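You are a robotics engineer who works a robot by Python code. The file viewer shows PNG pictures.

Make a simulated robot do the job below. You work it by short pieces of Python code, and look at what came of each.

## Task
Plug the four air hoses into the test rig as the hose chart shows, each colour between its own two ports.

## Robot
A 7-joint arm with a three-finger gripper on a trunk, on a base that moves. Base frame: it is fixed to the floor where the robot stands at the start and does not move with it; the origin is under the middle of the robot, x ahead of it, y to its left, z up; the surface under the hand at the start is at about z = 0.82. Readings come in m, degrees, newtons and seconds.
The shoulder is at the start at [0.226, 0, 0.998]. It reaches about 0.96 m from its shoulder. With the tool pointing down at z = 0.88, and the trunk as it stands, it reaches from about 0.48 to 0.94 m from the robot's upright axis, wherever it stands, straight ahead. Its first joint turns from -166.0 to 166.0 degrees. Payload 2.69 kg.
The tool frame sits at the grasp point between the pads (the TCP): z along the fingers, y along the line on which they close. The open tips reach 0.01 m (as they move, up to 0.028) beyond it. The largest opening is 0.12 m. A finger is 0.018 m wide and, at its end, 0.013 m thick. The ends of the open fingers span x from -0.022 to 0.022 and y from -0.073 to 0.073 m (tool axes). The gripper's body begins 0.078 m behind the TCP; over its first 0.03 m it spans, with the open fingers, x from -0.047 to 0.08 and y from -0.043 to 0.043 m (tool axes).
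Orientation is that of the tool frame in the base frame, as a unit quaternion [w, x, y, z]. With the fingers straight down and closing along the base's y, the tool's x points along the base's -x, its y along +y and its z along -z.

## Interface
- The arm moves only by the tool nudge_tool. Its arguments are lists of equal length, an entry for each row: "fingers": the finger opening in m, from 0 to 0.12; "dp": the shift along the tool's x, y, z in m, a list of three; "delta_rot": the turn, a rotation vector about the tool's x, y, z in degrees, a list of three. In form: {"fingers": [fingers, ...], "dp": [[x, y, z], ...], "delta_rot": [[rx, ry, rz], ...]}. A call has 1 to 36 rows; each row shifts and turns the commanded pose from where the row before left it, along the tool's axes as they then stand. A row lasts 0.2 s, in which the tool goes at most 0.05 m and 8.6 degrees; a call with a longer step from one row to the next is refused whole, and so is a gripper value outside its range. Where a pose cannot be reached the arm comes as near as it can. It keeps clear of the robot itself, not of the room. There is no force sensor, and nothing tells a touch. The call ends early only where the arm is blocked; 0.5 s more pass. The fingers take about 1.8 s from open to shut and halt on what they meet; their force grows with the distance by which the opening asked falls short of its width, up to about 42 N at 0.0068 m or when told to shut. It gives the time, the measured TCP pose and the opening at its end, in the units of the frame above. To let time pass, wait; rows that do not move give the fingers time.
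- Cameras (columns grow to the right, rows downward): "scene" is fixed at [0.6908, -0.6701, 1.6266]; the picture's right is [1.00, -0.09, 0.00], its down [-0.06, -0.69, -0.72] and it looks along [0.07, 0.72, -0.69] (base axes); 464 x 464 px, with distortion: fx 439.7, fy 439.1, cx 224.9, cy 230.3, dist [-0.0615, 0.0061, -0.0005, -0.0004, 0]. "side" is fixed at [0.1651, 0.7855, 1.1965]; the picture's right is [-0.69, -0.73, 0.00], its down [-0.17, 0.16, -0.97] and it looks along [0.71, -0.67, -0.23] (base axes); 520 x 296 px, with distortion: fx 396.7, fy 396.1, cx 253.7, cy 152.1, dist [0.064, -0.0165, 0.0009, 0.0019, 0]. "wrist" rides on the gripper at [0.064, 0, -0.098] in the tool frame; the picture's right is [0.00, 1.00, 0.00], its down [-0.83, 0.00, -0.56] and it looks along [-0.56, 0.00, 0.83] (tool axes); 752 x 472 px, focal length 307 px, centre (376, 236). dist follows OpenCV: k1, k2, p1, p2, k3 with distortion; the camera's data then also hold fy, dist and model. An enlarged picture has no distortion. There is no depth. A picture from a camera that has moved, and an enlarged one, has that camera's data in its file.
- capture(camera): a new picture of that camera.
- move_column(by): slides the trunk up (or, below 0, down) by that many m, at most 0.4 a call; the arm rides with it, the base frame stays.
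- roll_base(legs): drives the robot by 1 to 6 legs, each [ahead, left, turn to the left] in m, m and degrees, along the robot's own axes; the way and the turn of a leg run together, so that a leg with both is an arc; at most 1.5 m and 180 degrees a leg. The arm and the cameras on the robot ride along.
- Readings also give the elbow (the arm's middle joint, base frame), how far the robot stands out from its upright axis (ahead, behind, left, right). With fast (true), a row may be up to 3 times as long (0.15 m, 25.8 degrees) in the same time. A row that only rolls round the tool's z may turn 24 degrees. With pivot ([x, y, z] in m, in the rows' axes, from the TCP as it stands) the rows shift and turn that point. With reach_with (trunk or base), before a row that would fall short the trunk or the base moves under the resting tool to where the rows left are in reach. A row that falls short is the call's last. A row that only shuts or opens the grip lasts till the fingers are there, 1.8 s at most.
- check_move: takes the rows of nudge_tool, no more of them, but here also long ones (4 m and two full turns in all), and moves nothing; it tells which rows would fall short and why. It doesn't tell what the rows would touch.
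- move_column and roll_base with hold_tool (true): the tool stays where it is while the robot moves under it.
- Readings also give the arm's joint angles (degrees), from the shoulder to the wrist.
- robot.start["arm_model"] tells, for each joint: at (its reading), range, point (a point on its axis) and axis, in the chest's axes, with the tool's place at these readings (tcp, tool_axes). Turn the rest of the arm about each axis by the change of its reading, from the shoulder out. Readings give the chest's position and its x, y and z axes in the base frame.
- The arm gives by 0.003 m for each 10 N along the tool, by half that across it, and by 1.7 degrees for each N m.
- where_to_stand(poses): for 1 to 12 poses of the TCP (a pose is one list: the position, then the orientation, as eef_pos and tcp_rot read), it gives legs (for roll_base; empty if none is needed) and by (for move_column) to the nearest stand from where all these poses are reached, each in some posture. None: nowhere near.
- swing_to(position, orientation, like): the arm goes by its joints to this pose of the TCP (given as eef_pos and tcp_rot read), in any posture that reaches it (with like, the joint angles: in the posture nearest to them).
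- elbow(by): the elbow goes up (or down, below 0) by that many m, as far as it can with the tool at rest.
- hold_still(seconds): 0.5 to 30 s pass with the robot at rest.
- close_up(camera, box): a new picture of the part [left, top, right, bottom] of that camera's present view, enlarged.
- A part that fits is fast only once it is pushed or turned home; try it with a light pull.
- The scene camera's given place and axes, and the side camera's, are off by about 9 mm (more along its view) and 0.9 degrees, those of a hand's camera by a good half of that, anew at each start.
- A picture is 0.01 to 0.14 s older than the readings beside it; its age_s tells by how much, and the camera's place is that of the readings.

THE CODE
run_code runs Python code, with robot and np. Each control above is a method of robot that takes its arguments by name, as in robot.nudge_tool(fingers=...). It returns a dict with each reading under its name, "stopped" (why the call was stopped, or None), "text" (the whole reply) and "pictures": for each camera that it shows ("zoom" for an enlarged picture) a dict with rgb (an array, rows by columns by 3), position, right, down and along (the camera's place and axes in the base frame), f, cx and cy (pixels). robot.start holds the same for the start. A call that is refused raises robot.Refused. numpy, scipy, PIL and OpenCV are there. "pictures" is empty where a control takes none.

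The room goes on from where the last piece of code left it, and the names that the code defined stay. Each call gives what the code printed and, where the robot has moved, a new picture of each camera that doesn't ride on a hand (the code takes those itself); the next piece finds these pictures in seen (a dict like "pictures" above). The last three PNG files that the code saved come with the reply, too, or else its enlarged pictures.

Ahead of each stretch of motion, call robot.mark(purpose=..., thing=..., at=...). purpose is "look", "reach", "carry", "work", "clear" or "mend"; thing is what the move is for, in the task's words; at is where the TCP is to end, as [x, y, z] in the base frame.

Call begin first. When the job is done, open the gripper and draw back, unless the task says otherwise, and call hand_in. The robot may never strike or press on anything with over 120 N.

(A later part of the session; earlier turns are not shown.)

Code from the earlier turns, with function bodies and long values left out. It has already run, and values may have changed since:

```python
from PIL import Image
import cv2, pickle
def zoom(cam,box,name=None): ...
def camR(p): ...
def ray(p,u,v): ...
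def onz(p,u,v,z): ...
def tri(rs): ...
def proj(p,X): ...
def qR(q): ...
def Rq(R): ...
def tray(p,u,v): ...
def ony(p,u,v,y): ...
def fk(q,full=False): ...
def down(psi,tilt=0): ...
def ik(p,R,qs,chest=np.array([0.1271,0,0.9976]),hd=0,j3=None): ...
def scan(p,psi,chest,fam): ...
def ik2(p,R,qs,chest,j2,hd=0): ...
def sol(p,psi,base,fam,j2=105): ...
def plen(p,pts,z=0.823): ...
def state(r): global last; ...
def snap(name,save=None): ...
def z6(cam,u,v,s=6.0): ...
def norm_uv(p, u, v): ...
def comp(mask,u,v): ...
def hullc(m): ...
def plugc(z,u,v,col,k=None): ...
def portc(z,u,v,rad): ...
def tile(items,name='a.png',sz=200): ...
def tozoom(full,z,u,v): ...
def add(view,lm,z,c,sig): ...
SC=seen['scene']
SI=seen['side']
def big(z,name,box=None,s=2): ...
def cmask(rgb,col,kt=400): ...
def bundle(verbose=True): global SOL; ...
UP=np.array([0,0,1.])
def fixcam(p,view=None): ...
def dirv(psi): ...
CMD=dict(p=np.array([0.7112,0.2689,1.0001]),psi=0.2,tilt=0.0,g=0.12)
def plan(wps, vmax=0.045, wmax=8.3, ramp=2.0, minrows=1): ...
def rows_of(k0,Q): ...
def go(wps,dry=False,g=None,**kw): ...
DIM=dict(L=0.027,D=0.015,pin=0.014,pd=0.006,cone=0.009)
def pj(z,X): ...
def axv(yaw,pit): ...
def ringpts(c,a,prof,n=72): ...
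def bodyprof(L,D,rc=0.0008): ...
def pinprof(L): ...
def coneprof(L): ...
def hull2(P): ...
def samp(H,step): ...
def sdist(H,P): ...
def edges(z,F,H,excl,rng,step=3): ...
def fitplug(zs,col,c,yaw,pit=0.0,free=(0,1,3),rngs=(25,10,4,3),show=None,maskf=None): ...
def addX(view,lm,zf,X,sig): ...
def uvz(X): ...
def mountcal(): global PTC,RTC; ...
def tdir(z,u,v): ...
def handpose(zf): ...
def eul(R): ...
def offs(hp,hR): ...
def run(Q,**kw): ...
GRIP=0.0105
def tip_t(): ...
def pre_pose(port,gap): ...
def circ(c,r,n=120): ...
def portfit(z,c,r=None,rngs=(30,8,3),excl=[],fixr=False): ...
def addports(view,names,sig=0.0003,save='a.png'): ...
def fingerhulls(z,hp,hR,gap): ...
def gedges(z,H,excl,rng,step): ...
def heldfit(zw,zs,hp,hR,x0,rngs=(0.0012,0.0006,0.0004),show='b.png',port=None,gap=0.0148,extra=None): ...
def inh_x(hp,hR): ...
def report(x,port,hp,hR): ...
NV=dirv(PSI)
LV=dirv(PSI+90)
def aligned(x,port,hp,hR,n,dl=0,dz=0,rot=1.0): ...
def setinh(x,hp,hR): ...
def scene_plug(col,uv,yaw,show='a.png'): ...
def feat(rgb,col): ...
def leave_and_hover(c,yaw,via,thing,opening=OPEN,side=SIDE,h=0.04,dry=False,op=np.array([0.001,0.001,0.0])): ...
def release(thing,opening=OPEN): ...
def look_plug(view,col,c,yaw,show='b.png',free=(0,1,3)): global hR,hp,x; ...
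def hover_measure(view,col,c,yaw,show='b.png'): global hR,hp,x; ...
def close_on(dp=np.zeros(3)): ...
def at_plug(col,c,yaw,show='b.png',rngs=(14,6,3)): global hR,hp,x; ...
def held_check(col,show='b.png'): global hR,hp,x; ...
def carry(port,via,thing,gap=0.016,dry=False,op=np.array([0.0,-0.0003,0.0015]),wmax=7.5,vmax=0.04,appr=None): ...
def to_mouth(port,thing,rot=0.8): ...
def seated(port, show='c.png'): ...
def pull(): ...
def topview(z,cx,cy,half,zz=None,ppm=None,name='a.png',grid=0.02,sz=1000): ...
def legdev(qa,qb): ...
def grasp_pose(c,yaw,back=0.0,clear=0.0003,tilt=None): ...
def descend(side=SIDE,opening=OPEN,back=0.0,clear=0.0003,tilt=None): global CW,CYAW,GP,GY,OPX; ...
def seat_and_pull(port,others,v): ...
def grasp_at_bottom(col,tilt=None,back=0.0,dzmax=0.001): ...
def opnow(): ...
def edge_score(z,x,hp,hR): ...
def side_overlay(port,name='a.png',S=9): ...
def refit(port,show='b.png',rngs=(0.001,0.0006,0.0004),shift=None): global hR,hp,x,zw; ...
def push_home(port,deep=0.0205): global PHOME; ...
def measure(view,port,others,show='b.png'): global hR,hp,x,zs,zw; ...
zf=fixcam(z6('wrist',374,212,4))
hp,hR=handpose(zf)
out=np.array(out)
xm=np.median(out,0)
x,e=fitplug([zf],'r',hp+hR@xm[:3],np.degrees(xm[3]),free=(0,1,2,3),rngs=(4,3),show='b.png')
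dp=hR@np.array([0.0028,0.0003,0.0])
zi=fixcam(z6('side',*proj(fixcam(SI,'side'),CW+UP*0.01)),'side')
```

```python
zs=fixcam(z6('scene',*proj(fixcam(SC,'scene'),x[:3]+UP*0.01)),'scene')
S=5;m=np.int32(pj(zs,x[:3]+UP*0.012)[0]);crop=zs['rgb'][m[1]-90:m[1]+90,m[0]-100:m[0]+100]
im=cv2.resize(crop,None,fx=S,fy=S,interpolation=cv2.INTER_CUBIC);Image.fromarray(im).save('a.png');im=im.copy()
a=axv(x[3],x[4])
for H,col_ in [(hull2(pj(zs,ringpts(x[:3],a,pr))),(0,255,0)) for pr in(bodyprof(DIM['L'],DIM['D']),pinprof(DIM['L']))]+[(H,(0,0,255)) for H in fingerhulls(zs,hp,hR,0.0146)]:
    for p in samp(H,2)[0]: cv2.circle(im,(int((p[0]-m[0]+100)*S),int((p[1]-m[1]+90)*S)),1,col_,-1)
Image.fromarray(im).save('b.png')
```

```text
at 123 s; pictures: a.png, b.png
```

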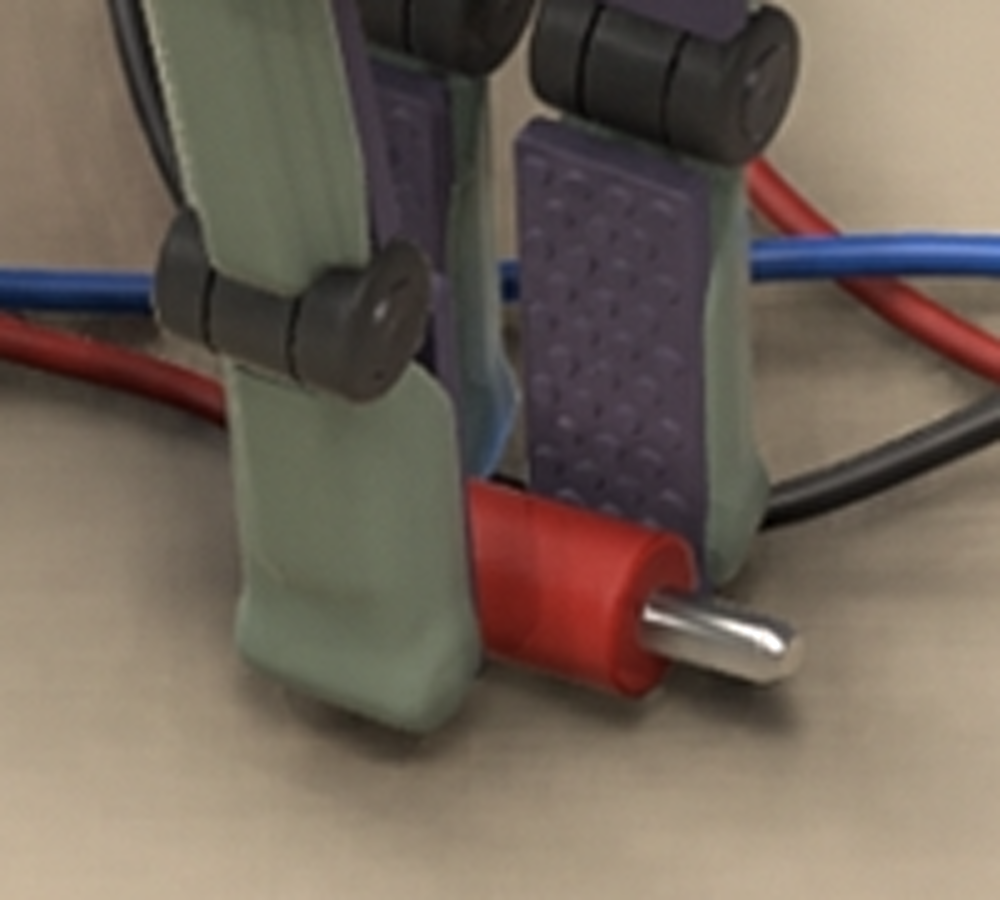

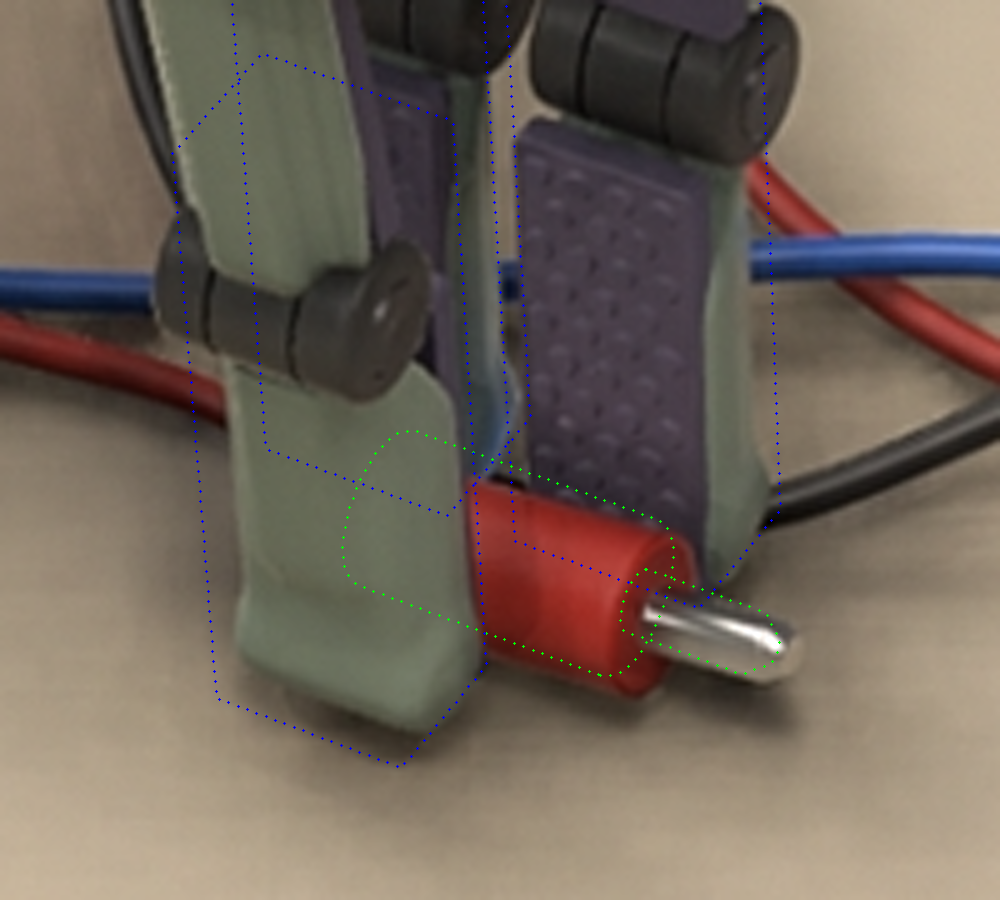

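```python
p0=CMD['p'].copy();bk=-dirv(CYAW)
robot.mark(purpose='mend',thing='red hose, second plug',at=(p0+bk*0.002).tolist())
ps,tl=CMD['psi'],CMD['tilt']
run(np.array([np.r_[p0,ps,0.02,tl],np.r_[p0+UP*0.0025+bk*0.0008,ps,0.02,tl],np.r_[p0+UP*0.002+bk*0.0018,ps,0.02,tl],np.r_[p0+UP*0.0005+bk*0.0018,ps,0.02,tl]]))
def tool_fit(col,dy=0.0,dxs=(-0.008,-0.0095,-0.011,-0.0125),show='b.png'):
    global x,hp,hR
    zf=fixcam(z6('wrist',374,212,4));hp,hR=handpose(zf);out=[]
    for dx in dxs:
        xx,e=fitplug([zf],col,hp+hR@np.array([dx,dy,0.0245]),CYAW,free=(0,1,2,3),rngs=(14,8,3));out.append(np.r_[hR.T@(xx[:3]-hp),xx[3]])
    out=np.array(out);print(np.round(out[:,:3]*1e3,1).tolist());xm=np.median(out,0)
    x,e=fitplug([zf],col,hp+hR@xm[:3],np.degrees(xm[3]),free=(0,1,2,3),rngs=(4,3),show=show);print(hR.T@(x[:3]-hp),x[:3],np.degrees(x[3]),np.round(eul(hR),2))
def scene_hand(name='a.png',S=5):
    zs=fixcam(z6('scene',*proj(fixcam(SC,'scene'),x[:3]+UP*0.01)),'scene');m=np.int32(pj(zs,x[:3]+UP*0.012)[0])
    Image.fromarray(cv2.resize(zs['rgb'][m[1]-90:m[1]+90,m[0]-100:m[0]+100],None,fx=S,fy=S,interpolation=cv2.INTER_CUBIC)).save(name)
tool_fit('r');scene_hand()
```

```text
t 124.1 pos [0.7021 0.1842 0.8517] psi -33.61 z-axis [ 0.0044  0.0008 -1.    ] gap 0.0204 q [-101.1, 94.4, 76.7, 129.1, -101.7, -97.3, 4.5] elbow [0.3748, 0.3271, 1.0341] base [0.1829, -0.0279, 0.4] chest [0.3081, -0.0315, 0.997] stopped None
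   rows 4 meas-cmd mm [ 1.6733 -0.2715  1.6602]
[[-8.5, 1.3, 24.7], [-8.5, 1.3, 24.7], [-8.5, 1.3, 24.7], [-8.6, 1.3, 24.8]]
[-0.0085  0.0013  0.0247] [0.7091 0.1812 0.8269] -35.51615993913391 [-33.82   0.1    0.24]
at 124 s; pictures: scene, side, b.png, a.png
```

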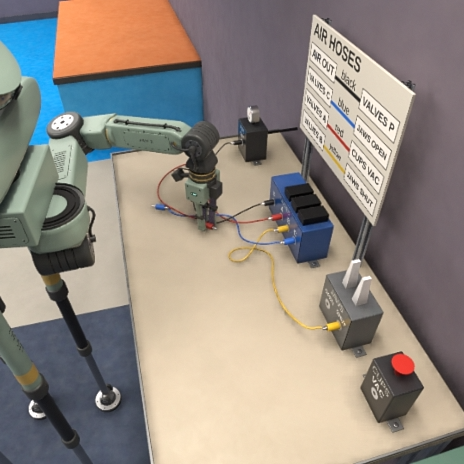

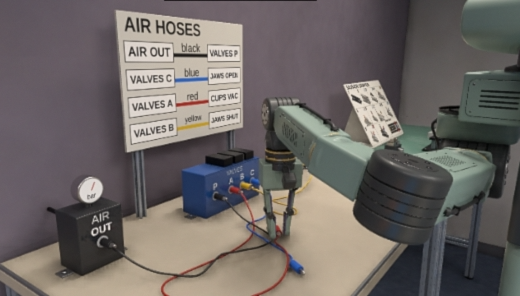

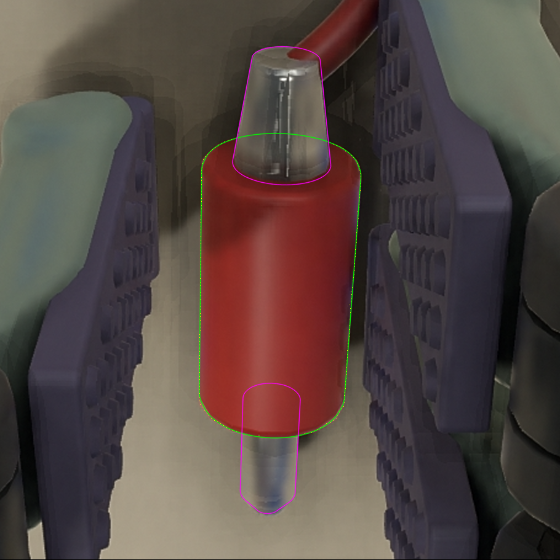

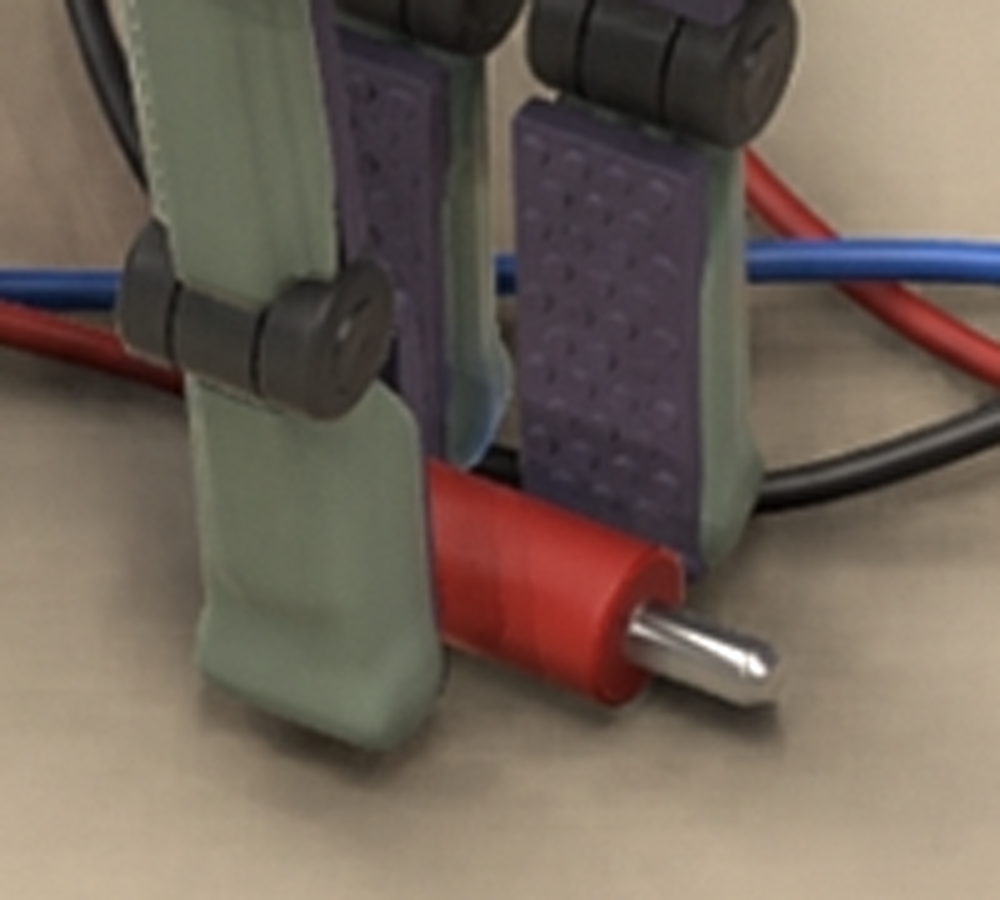

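```python
p0=CMD['p'].copy();ps,tl=CMD['psi'],CMD['tilt'];lf=dirv(CYAW+90)
run(np.array([np.r_[p0+UP*0.004-bk*0.001,ps,0.024,tl],np.r_[p0+UP*0.008+lf*0.001,ps,0.024,tl]]))
zf=fixcam(z6('wrist',374,205,4));hp,hR=handpose(zf);out=[]
for dx in(-0.008,-0.0095,-0.011):
    xx,e=fitplug([zf],'r',hp+hR@np.array([dx,0.0,0.031]),CYAW,free=(0,1,2,3),rngs=(20,12,8,3));out.append(np.r_[hR.T@(xx[:3]-hp),xx[3]])
out=np.array(out);print(np.round(out[:,:3]*1e3,1).tolist());xm=np.median(out,0)
x,e=fitplug([zf],'r',hp+hR@xm[:3],np.degrees(xm[3]),free=(0,1,2,3),rngs=(4,3),show='b.png');print(hR.T@(x[:3]-hp),x[:3],np.degrees(x[3]),hp,np.round(eul(hR),2))
scene_hand();zi=fixcam(z6('side',*proj(fixcam(SI,'side'),CW+UP*0.01)),'side');big(zi,'c.png',s=2)
```

```text
t 124.8 pos [0.7005 0.1835 0.8597] psi -33.61 z-axis [ 0.0044  0.0008 -1.    ] gap 0.0243 q [-101.1, 94.8, 75.7, 128.8, -102.7, -97.9, 4.5] elbow [0.3733, 0.3291, 1.0397] base [0.1829, -0.0279, 0.4] chest [0.3082, -0.0315, 0.997] stopped None
   rows 2 meas-cmd mm [-0.4788 -1.8053  1.6602]
[[-8.3, -0.6, 31.7], [-8.3, -0.6, 31.7], [-8.3, -0.6, 31.7]]
[-0.0083 -0.0006  0.0317] [0.7082 0.1795 0.8271] -36.055338972426746 [0.7015 0.1845 0.8588] [-33.73   0.11   0.23]
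at 125 s; pictures: scene, side, b.png, a.png, c.png
```

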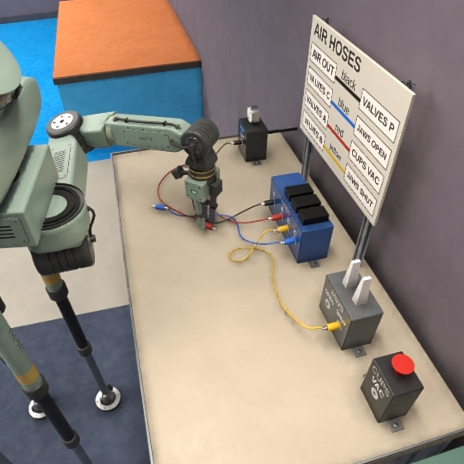

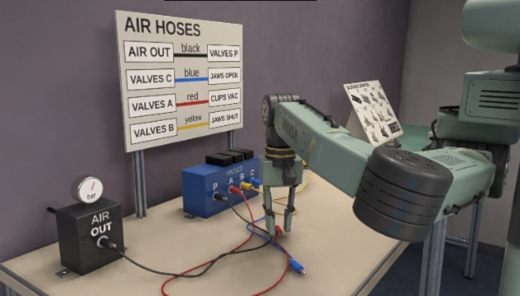

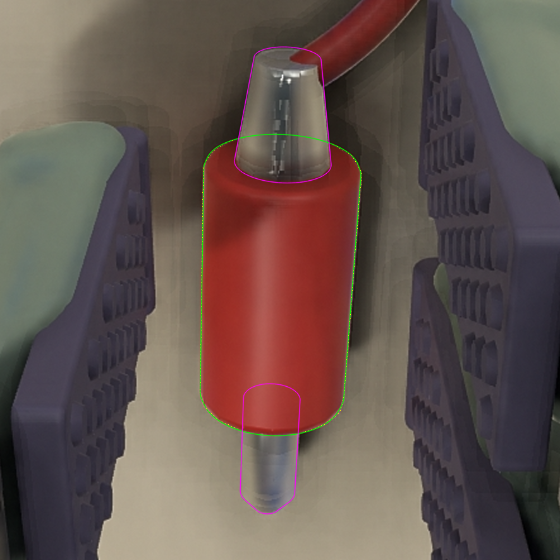

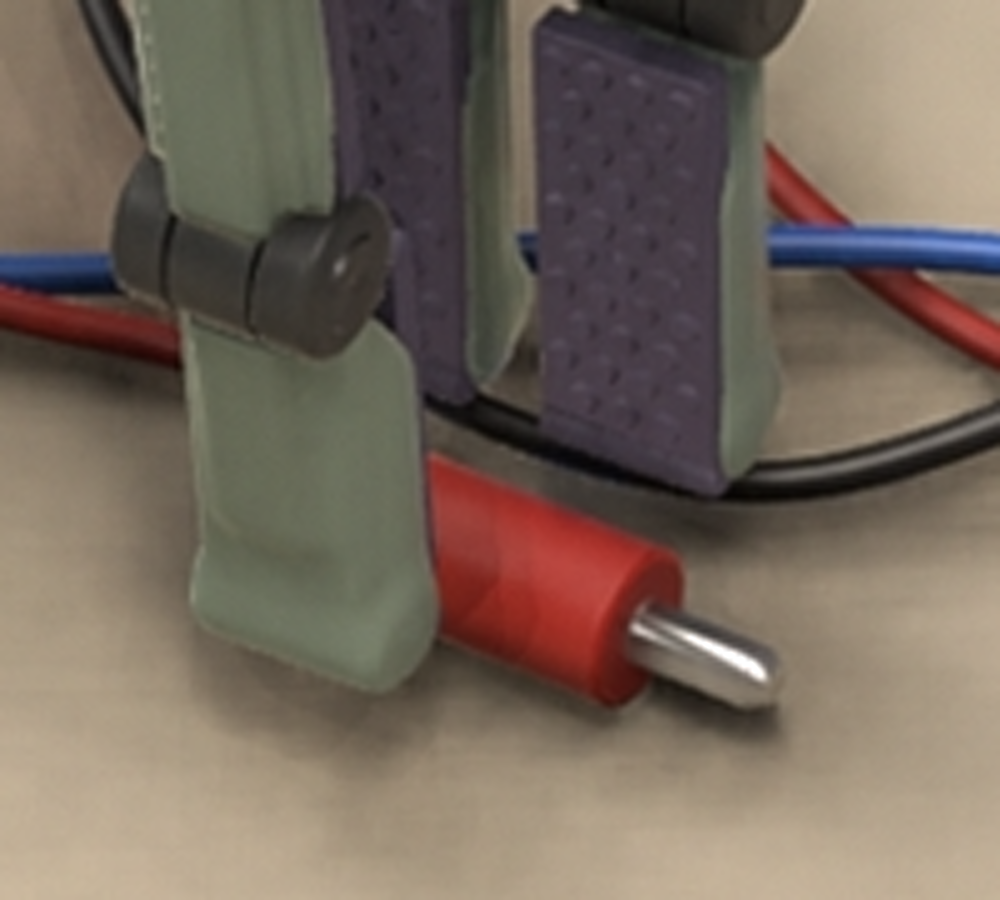

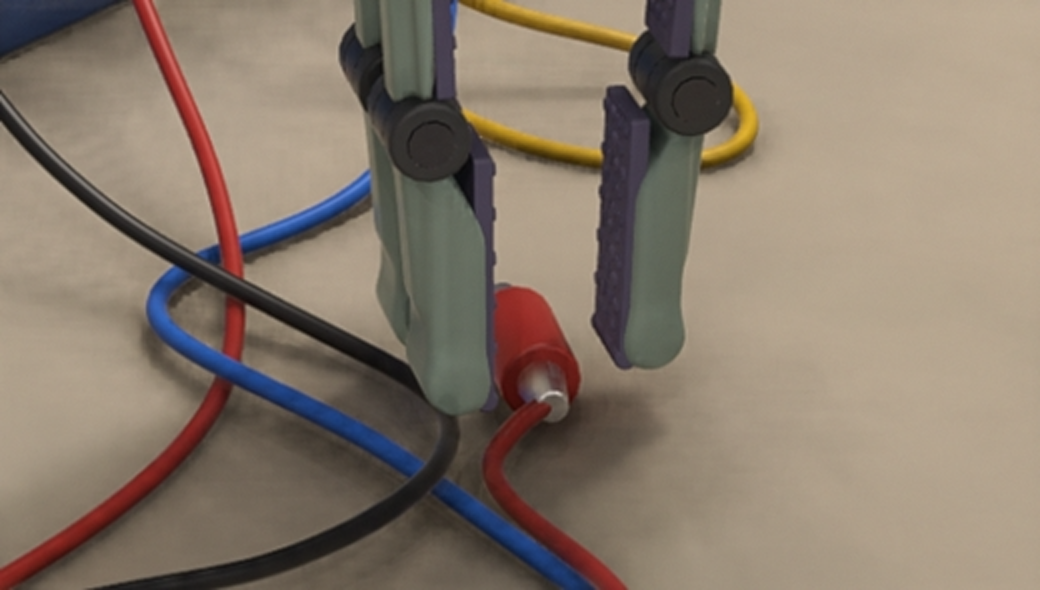

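```python
p0=CMD['p'].copy();tl=CMD['tilt'];ps=CMD['psi']-1.2;p1=p0+bk*0.0035
run(np.array([np.r_[p1,ps,0.024,tl],np.r_[p1-UP*0.003,ps,0.024,tl],np.r_[p1-UP*0.0075,ps,0.024,tl]]))
tool_fit('r',dy=-0.0005,dxs=(-0.0095,-0.011,-0.0125,-0.014));scene_hand();zi=fixcam(z6('side',*proj(fixcam(SI,'side'),CW+UP*0.01)),'side');big(zi,'c.png',s=2)
```

```text
t 125.7 pos [0.6979 0.1878 0.8515] psi -34.55 z-axis [ 0.005   0.0026 -1.    ] gap 0.0243 q [-101.7, 94.0, 76.5, 129.3, -101.4, -97.7, 5.9] elbow [0.3699, 0.3265, 1.0316] base [0.1829, -0.0279, 0.4] chest [0.308, -0.0316, 0.9972] stopped None
   rows 3 meas-cmd mm [-0.1605  0.5625  0.9602]
[[-12.3, -0.1, 24.8], [-12.3, -0.1, 24.8], [-12.3, -0.1, 24.7], [-12.3, -0.1, 24.8]]
[-0.0123 -0.0001  0.0248] [0.7092 0.1789 0.8265] -35.752219358809704 [-34.67   0.07   0.36]
at 126 s; pictures: scene, side, b.png, a.png, c.png
```

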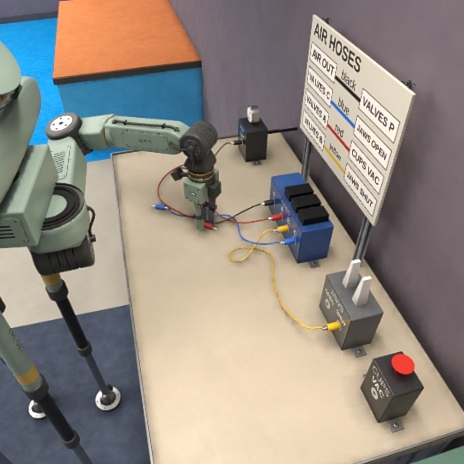

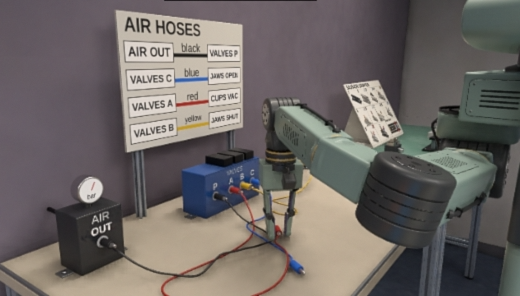

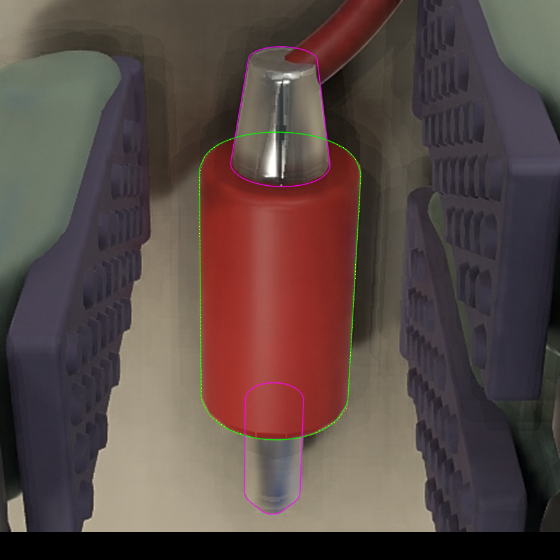

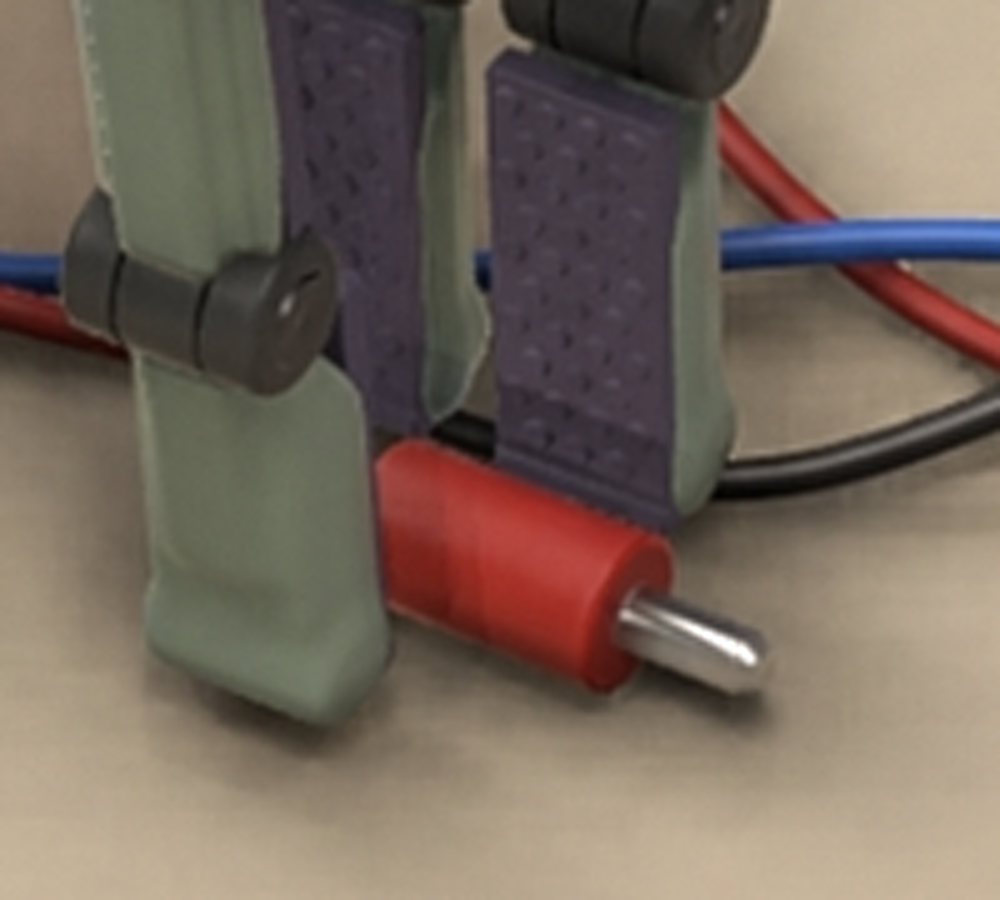

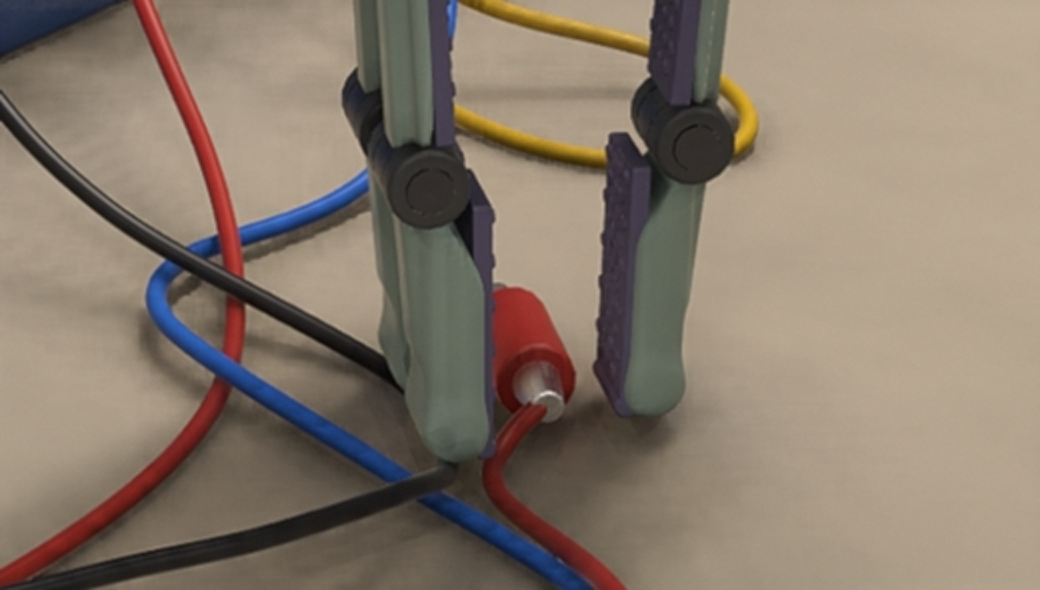

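```python
GP=CMD['p'].copy();close_on(np.array([0,0,-0.0008]));held_check('r');scene_hand('c.png')
```

```text
t 126.8 pos [0.6987 0.1865 0.8514] psi -34.70 z-axis [ 0.0106  0.0072 -0.9999] gap 0.0148 q [-101.9, 95.2, 76.4, 129.3, -102.1, -96.8, 6.1] elbow [0.3654, 0.3286, 1.0323] base [0.1829, -0.0279, 0.4] chest [0.308, -0.03, 0.9925] stopped None
   rows 2 meas-cmd mm [ 0.6395 -0.7375  1.6602]
[[-13.6, 0.0, 24.3], [-13.6, 0.0, 24.3], [-13.6, 0.0, 24.3], [-13.6, 0.0, 24.3], [-13.6, 0.0, 24.3]]
{'c': array([-0.0136,  0.    ,  0.0243]), 'a': array([-1.    , -0.0009,  0.0038])} hand [0.6992 0.187  0.8499] [-34.68   0.22   0.64]
at 127 s; pictures: scene, side, a.png, b.png, c.png
```

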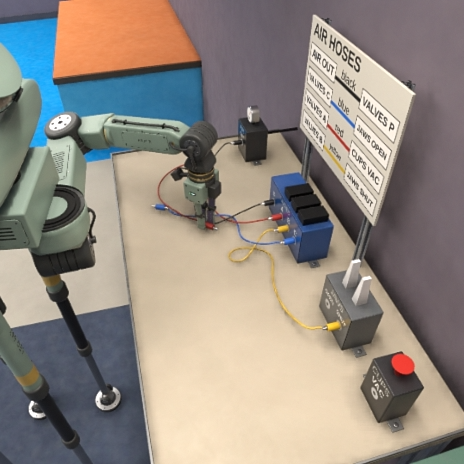

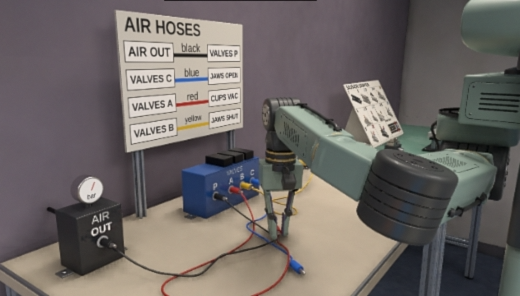

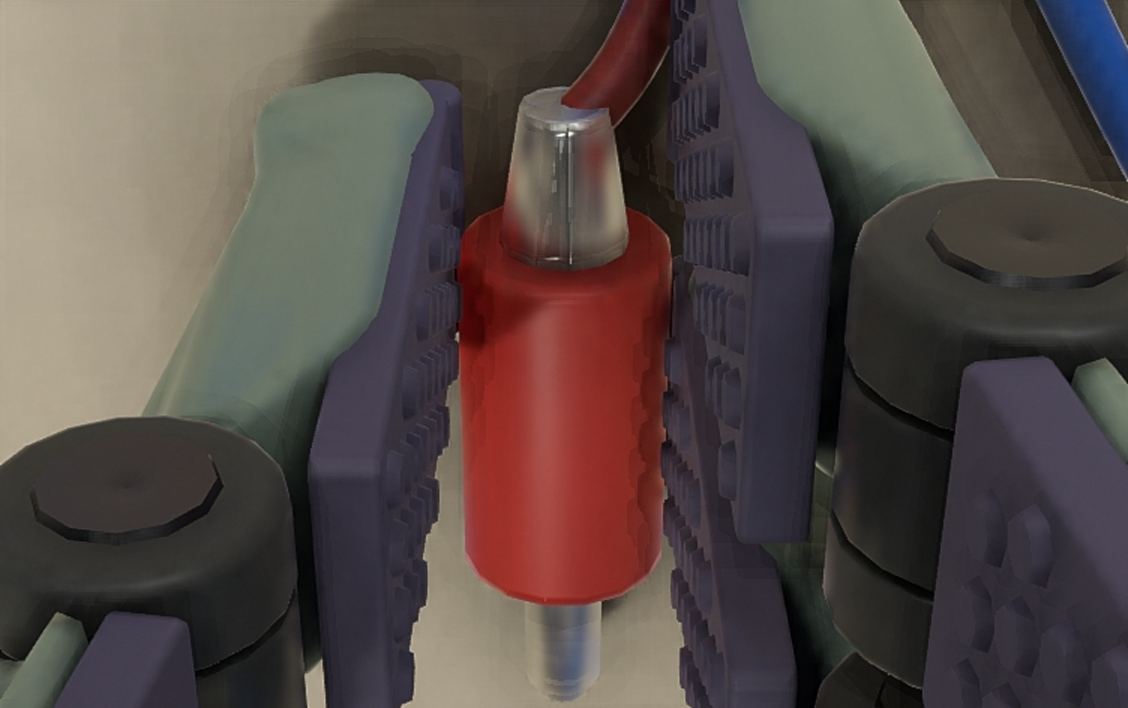

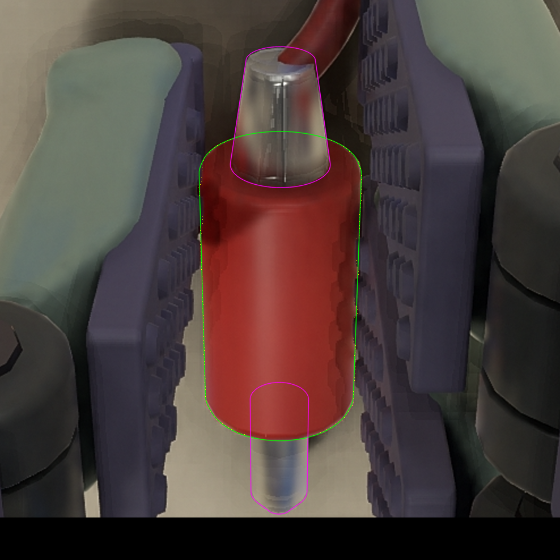

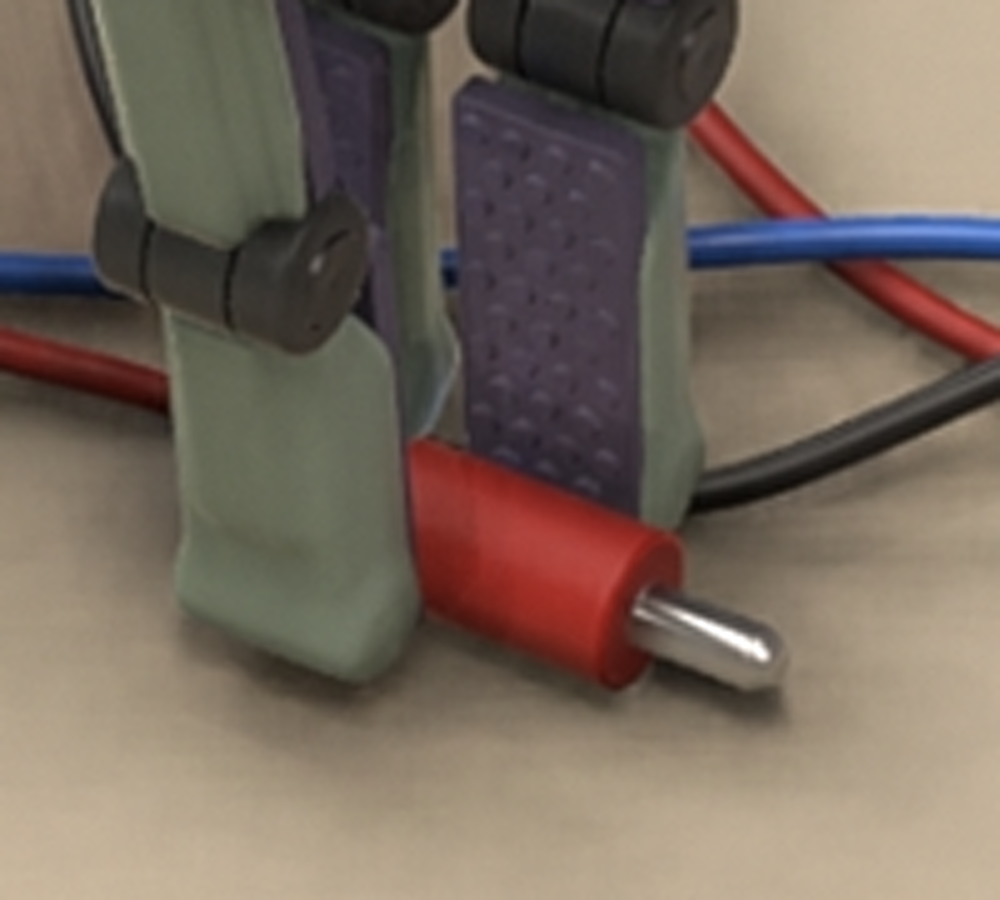

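```python
pp,psv,tlv=pre_pose('VAC',0.016);print(pp,psv,tlv)
c0=CMD['p'].copy()
wp=[(c0+[0,-0.004,0.025],CMD['psi'],GRIP),(np.array([0.705,0.12,0.905]),-38,GRIP),(np.array([0.735,-0.02,0.915]),-35,GRIP),(np.array([0.81,-0.225,0.915]),-20,GRIP)]
Q=go(wp+[(pp-NV*0.04+UP*0.015,psv-6,GRIP),(pp,psv,GRIP,tlv),(pp+NV*0.037,psv,GRIP,tlv)],dry=True,g=GRIP,vmax=0.035)
robot.mark(purpose='carry',thing='red hose, plug for CUPS VAC',at=pp.tolist())
go(wp,g=GRIP,vmax=0.032,wmax=7)
z=fixcam(zoom('scene',[120,130,330,340]),'scene');topview(z,0.72,0.16,0.24,zz=0.822,name='b.png',grid=0.04);
zi=zoom('side',[170,140,370,296]);big(zi,'c.png',s=2);snap('tmp');
```

```text
[ 0.925  -0.3462  0.892 ] 9.70321437845628 0.2164108672642455
22 rows every row is in reach
t 130.6 pos [ 0.8113 -0.2266  0.9142] psi -19.92 z-axis [ 0.0082  0.0006 -1.    ] gap 0.0148 q [-32.3, 109.4, 79.6, 109.8, -111.3, -92.7, -59.7] elbow [0.713, 0.1223, 1.1201] base [0.1829, -0.0279, 0.4] chest [0.3084, -0.03, 0.9922] stopped None
   rows 17 meas-cmd mm [ 1.3 -1.6 -0.8]
at 131 s; pictures: scene, side, b.png, c.png, w.png
```

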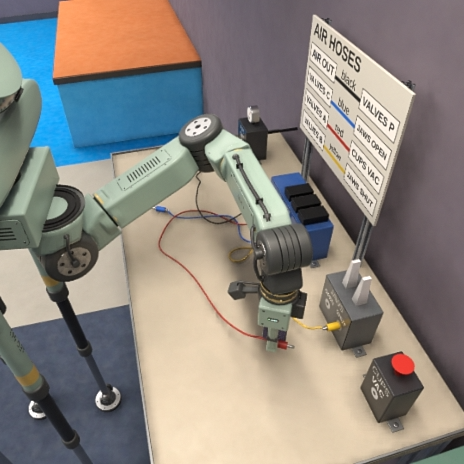

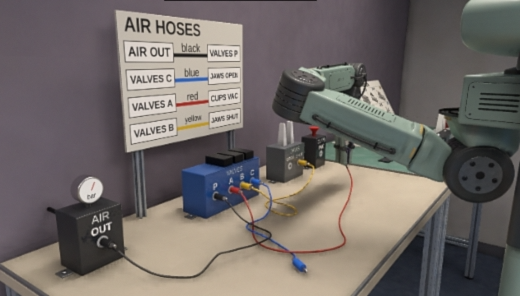

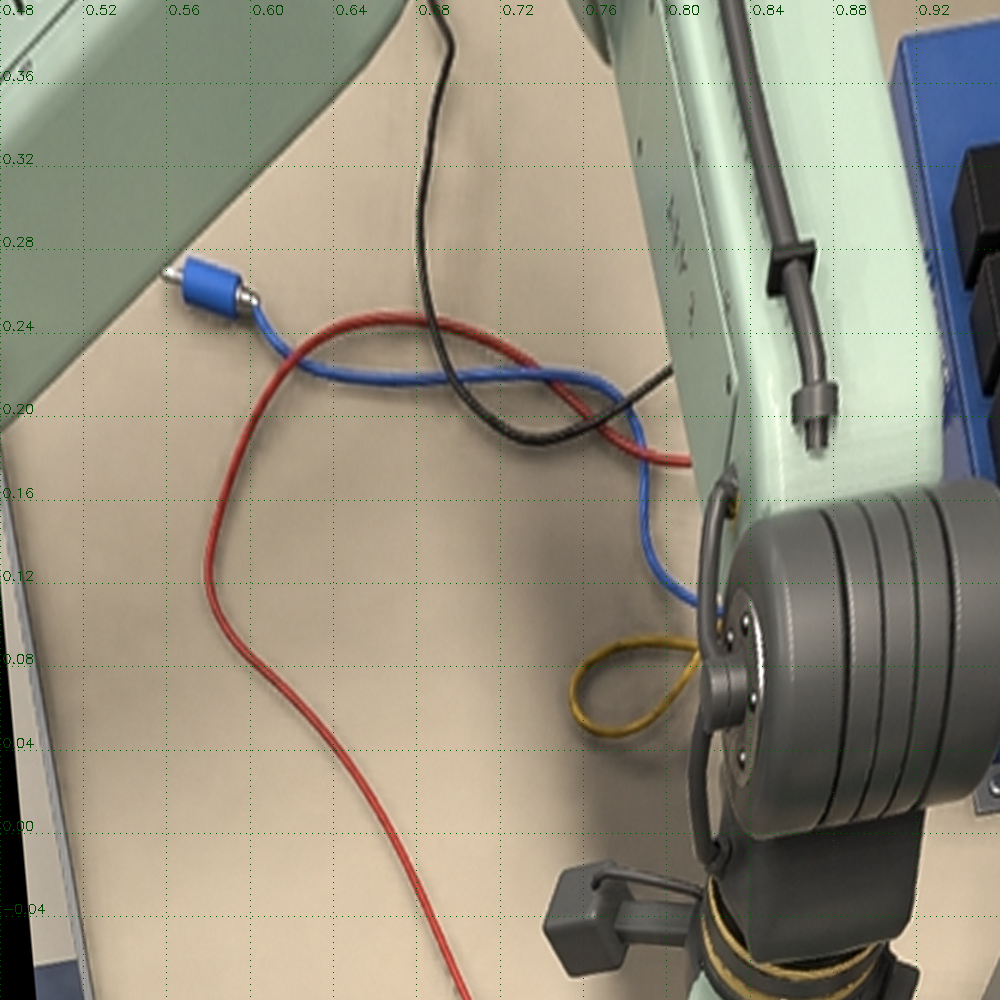

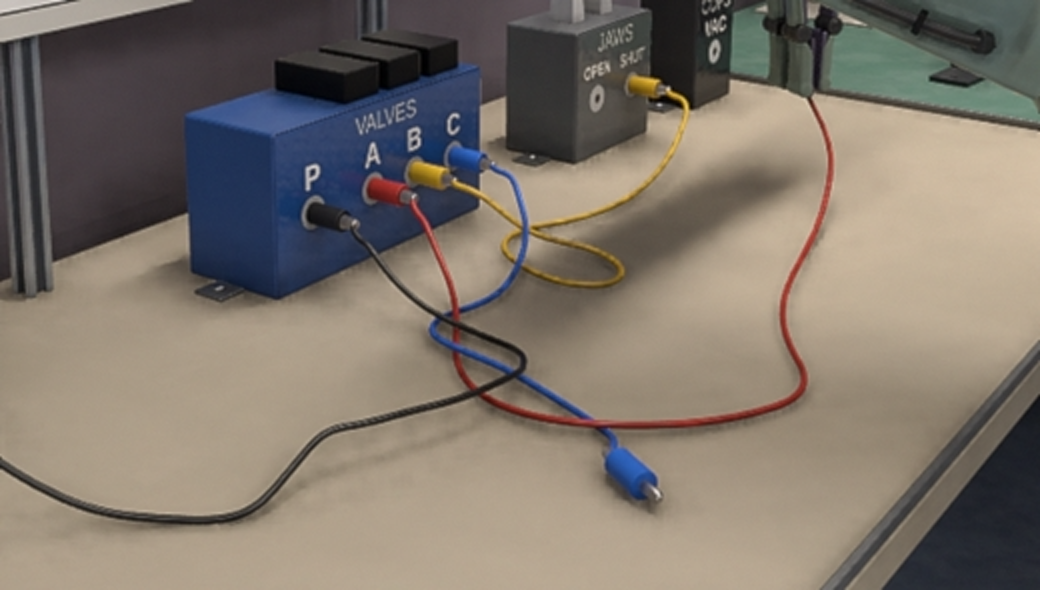

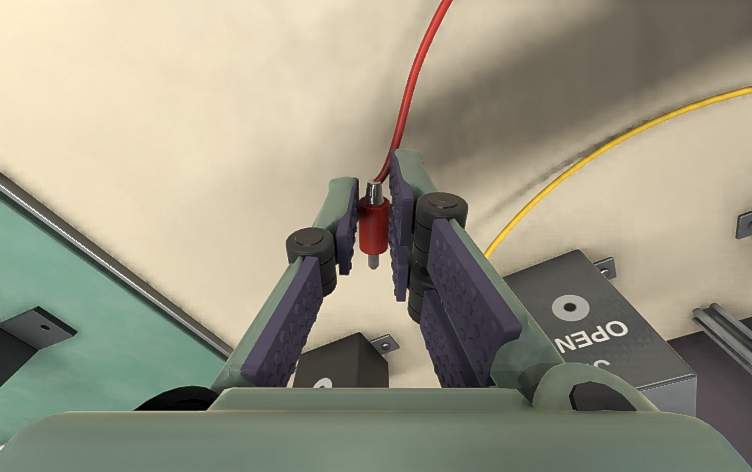

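```python
op=np.array([-0.0008,0.0005,0.0008])
go([(pp+op-NV*0.04+UP*0.008+LV*0.012,psv-6,GRIP),(pp+op,psv,GRIP,tlv)],g=GRIP,vmax=0.028,wmax=7)
d=measure('W35','VAC',[]);side_overlay('VAC','a.png')
```

```text
t 133.5 pos [ 0.9241 -0.3462  0.8921] psi 9.64 z-axis [ 0.0018  0.0022 -1.    ] gap 0.0148 q [-6.0, 107.7, 93.0, 73.5, -107.7, -92.3, -76.9] elbow [0.752, -0.0275, 1.1039] base [0.1829, -0.0279, 0.4] chest [0.3081, -0.0303, 0.9947] stopped None
   rows 9 meas-cmd mm [-0.0654 -0.5166 -0.7383]
   VAC d mm [-0.5   0.39] r 10.969 inl 0.91
hand [ 0.9249 -0.3482  0.8918] [9.54 0.1  0.14]
depth shift 0.75 mm (body -1.50, pin 0.50)
tip-port mm: n -15.73 l -2.15 z -1.14 yaw err -0.47 pitch -0.26 in hand [-0.0139 -0.0001  0.0247] [-1.     -0.0063  0.0062]
tip-port mm: n -16.08 l -2.17 z -0.76 yaw err -0.57 pitch -0.71 in hand [-0.0136 -0.      0.0241] [-0.9999 -0.008   0.014 ]
port in side [-0.04 -0.01] 0.011 1.0
{'n': [-14.2, -2.3], 'l': [-6.8, 2.9], 'z': [0.8, -15.0]}
at 134 s; pictures: scene, side, w.png, b.png, a.png
```

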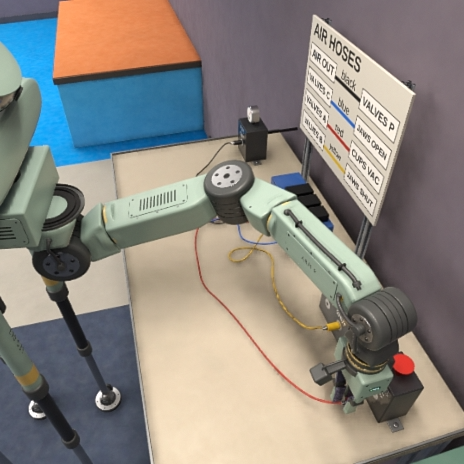

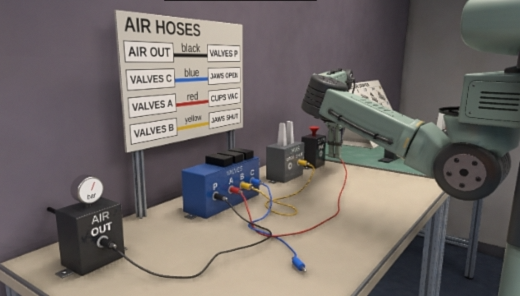

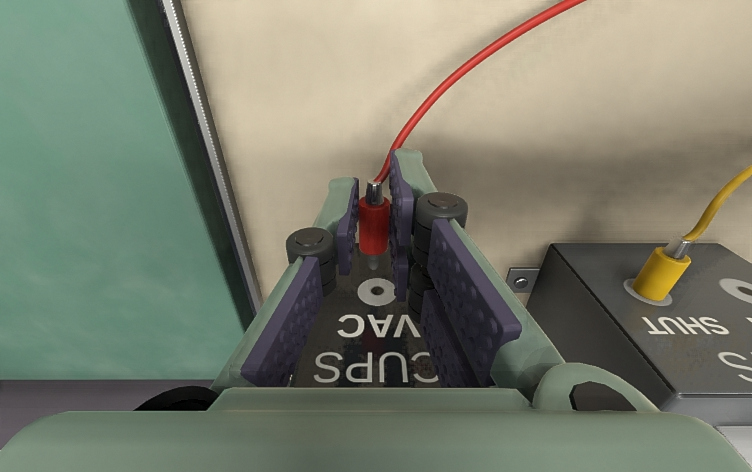

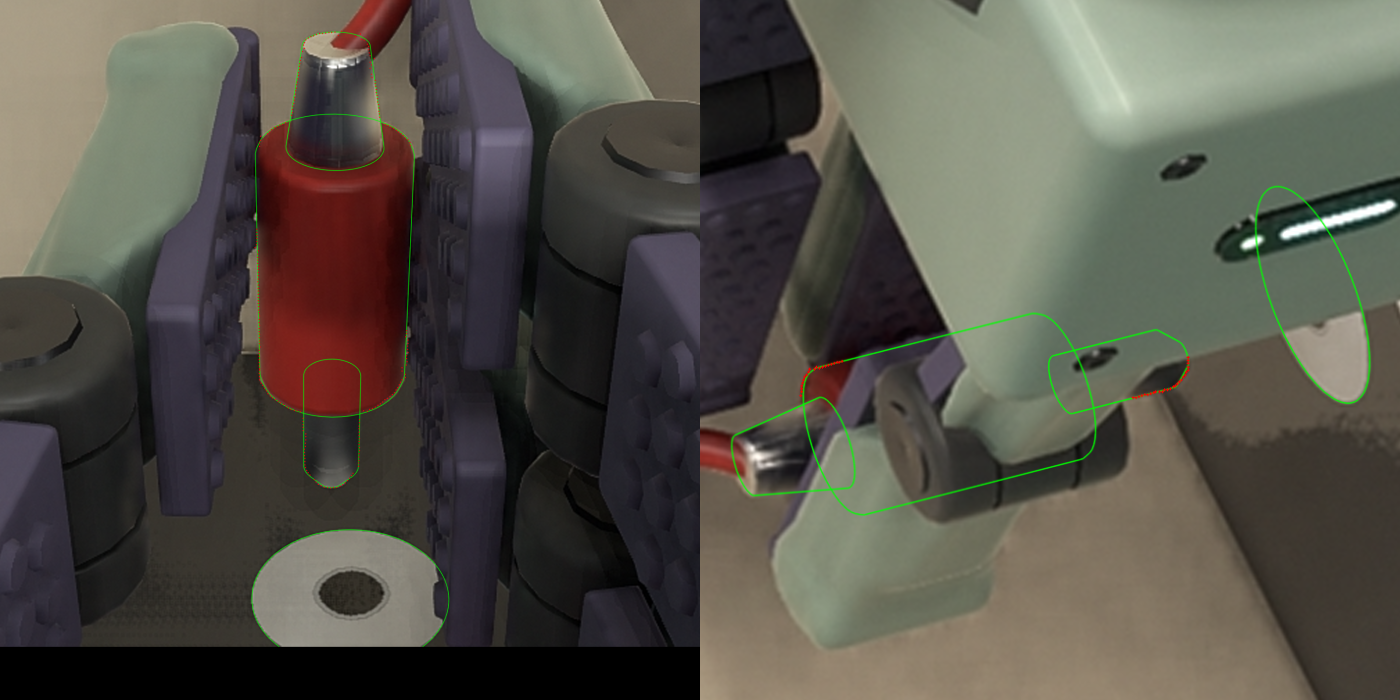

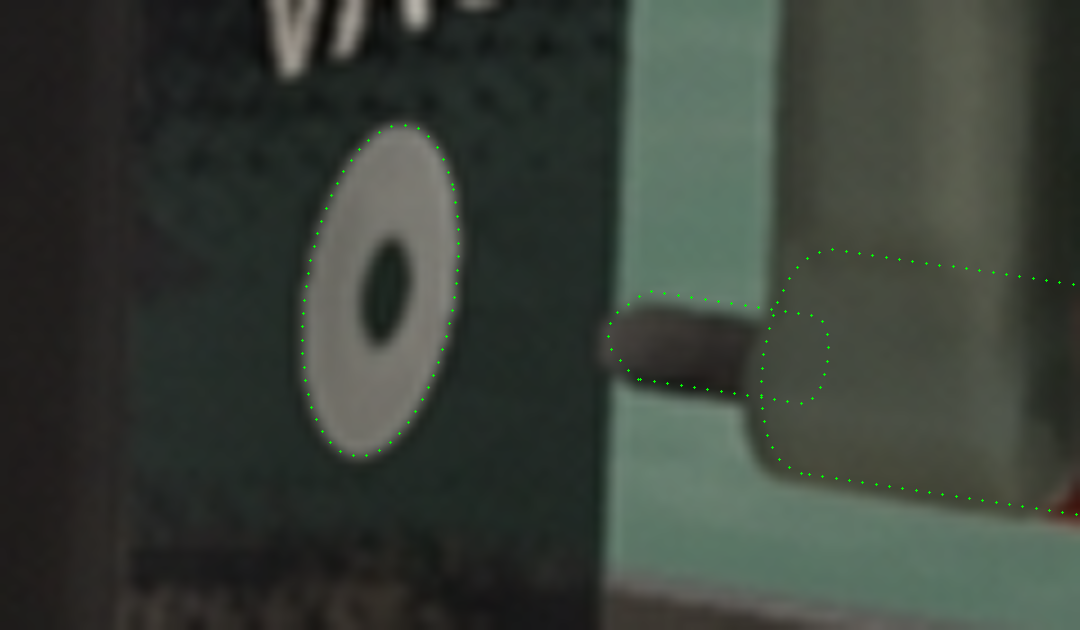

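```python
x=x.copy();x[:3]+=NV*0.0006-UP*0.0006
to_mouth('VAC','red hose, plug in CUPS VAC',rot=0.7)
d=measure('W36','VAC',[]);side_overlay('VAC','a.png')
```

```text
t 134.6 pos [ 0.9371 -0.3438  0.8942] psi 10.10 z-axis [ 0.008   0.0007 -1.    ] gap 0.0148 q [-5.7, 107.4, 93.1, 71.2, -107.0, -92.6, -75.5] elbow [0.7534, -0.0324, 1.0983] base [0.1829, -0.0279, 0.4] chest [0.3081, -0.0303, 0.9947] stopped None
   rows 4 meas-cmd mm [ 0.6613 -2.1091  0.352 ]
   VAC d mm [ 1.21 -1.06] r 10.959 inl 0.97
hand [ 0.938  -0.3439  0.8927] [10.02  0.6   0.05]
depth shift 0.75 mm (body -0.25, pin 0.25)
tip-port mm: n -2.13 l -0.01 z 0.23 yaw err -0.11 pitch -0.42 in hand [-0.0135 -0.      0.0239] [-0.9998 -0.0083  0.0178]
tip-port mm: n -2.39 l -0.00 z 0.46 yaw err -0.11 pitch -0.69 in hand [-0.0133 -0.      0.0236] [-0.9997 -0.0082  0.0226]
port in side [-0.12  0.02] 0.011 1.0
{'n': [-14.1, -2.2], 'l': [-6.9, 2.9], 'z': [0.8, -15.0]}
at 135 s; pictures: scene, side, w.png, b.png, a.png
```

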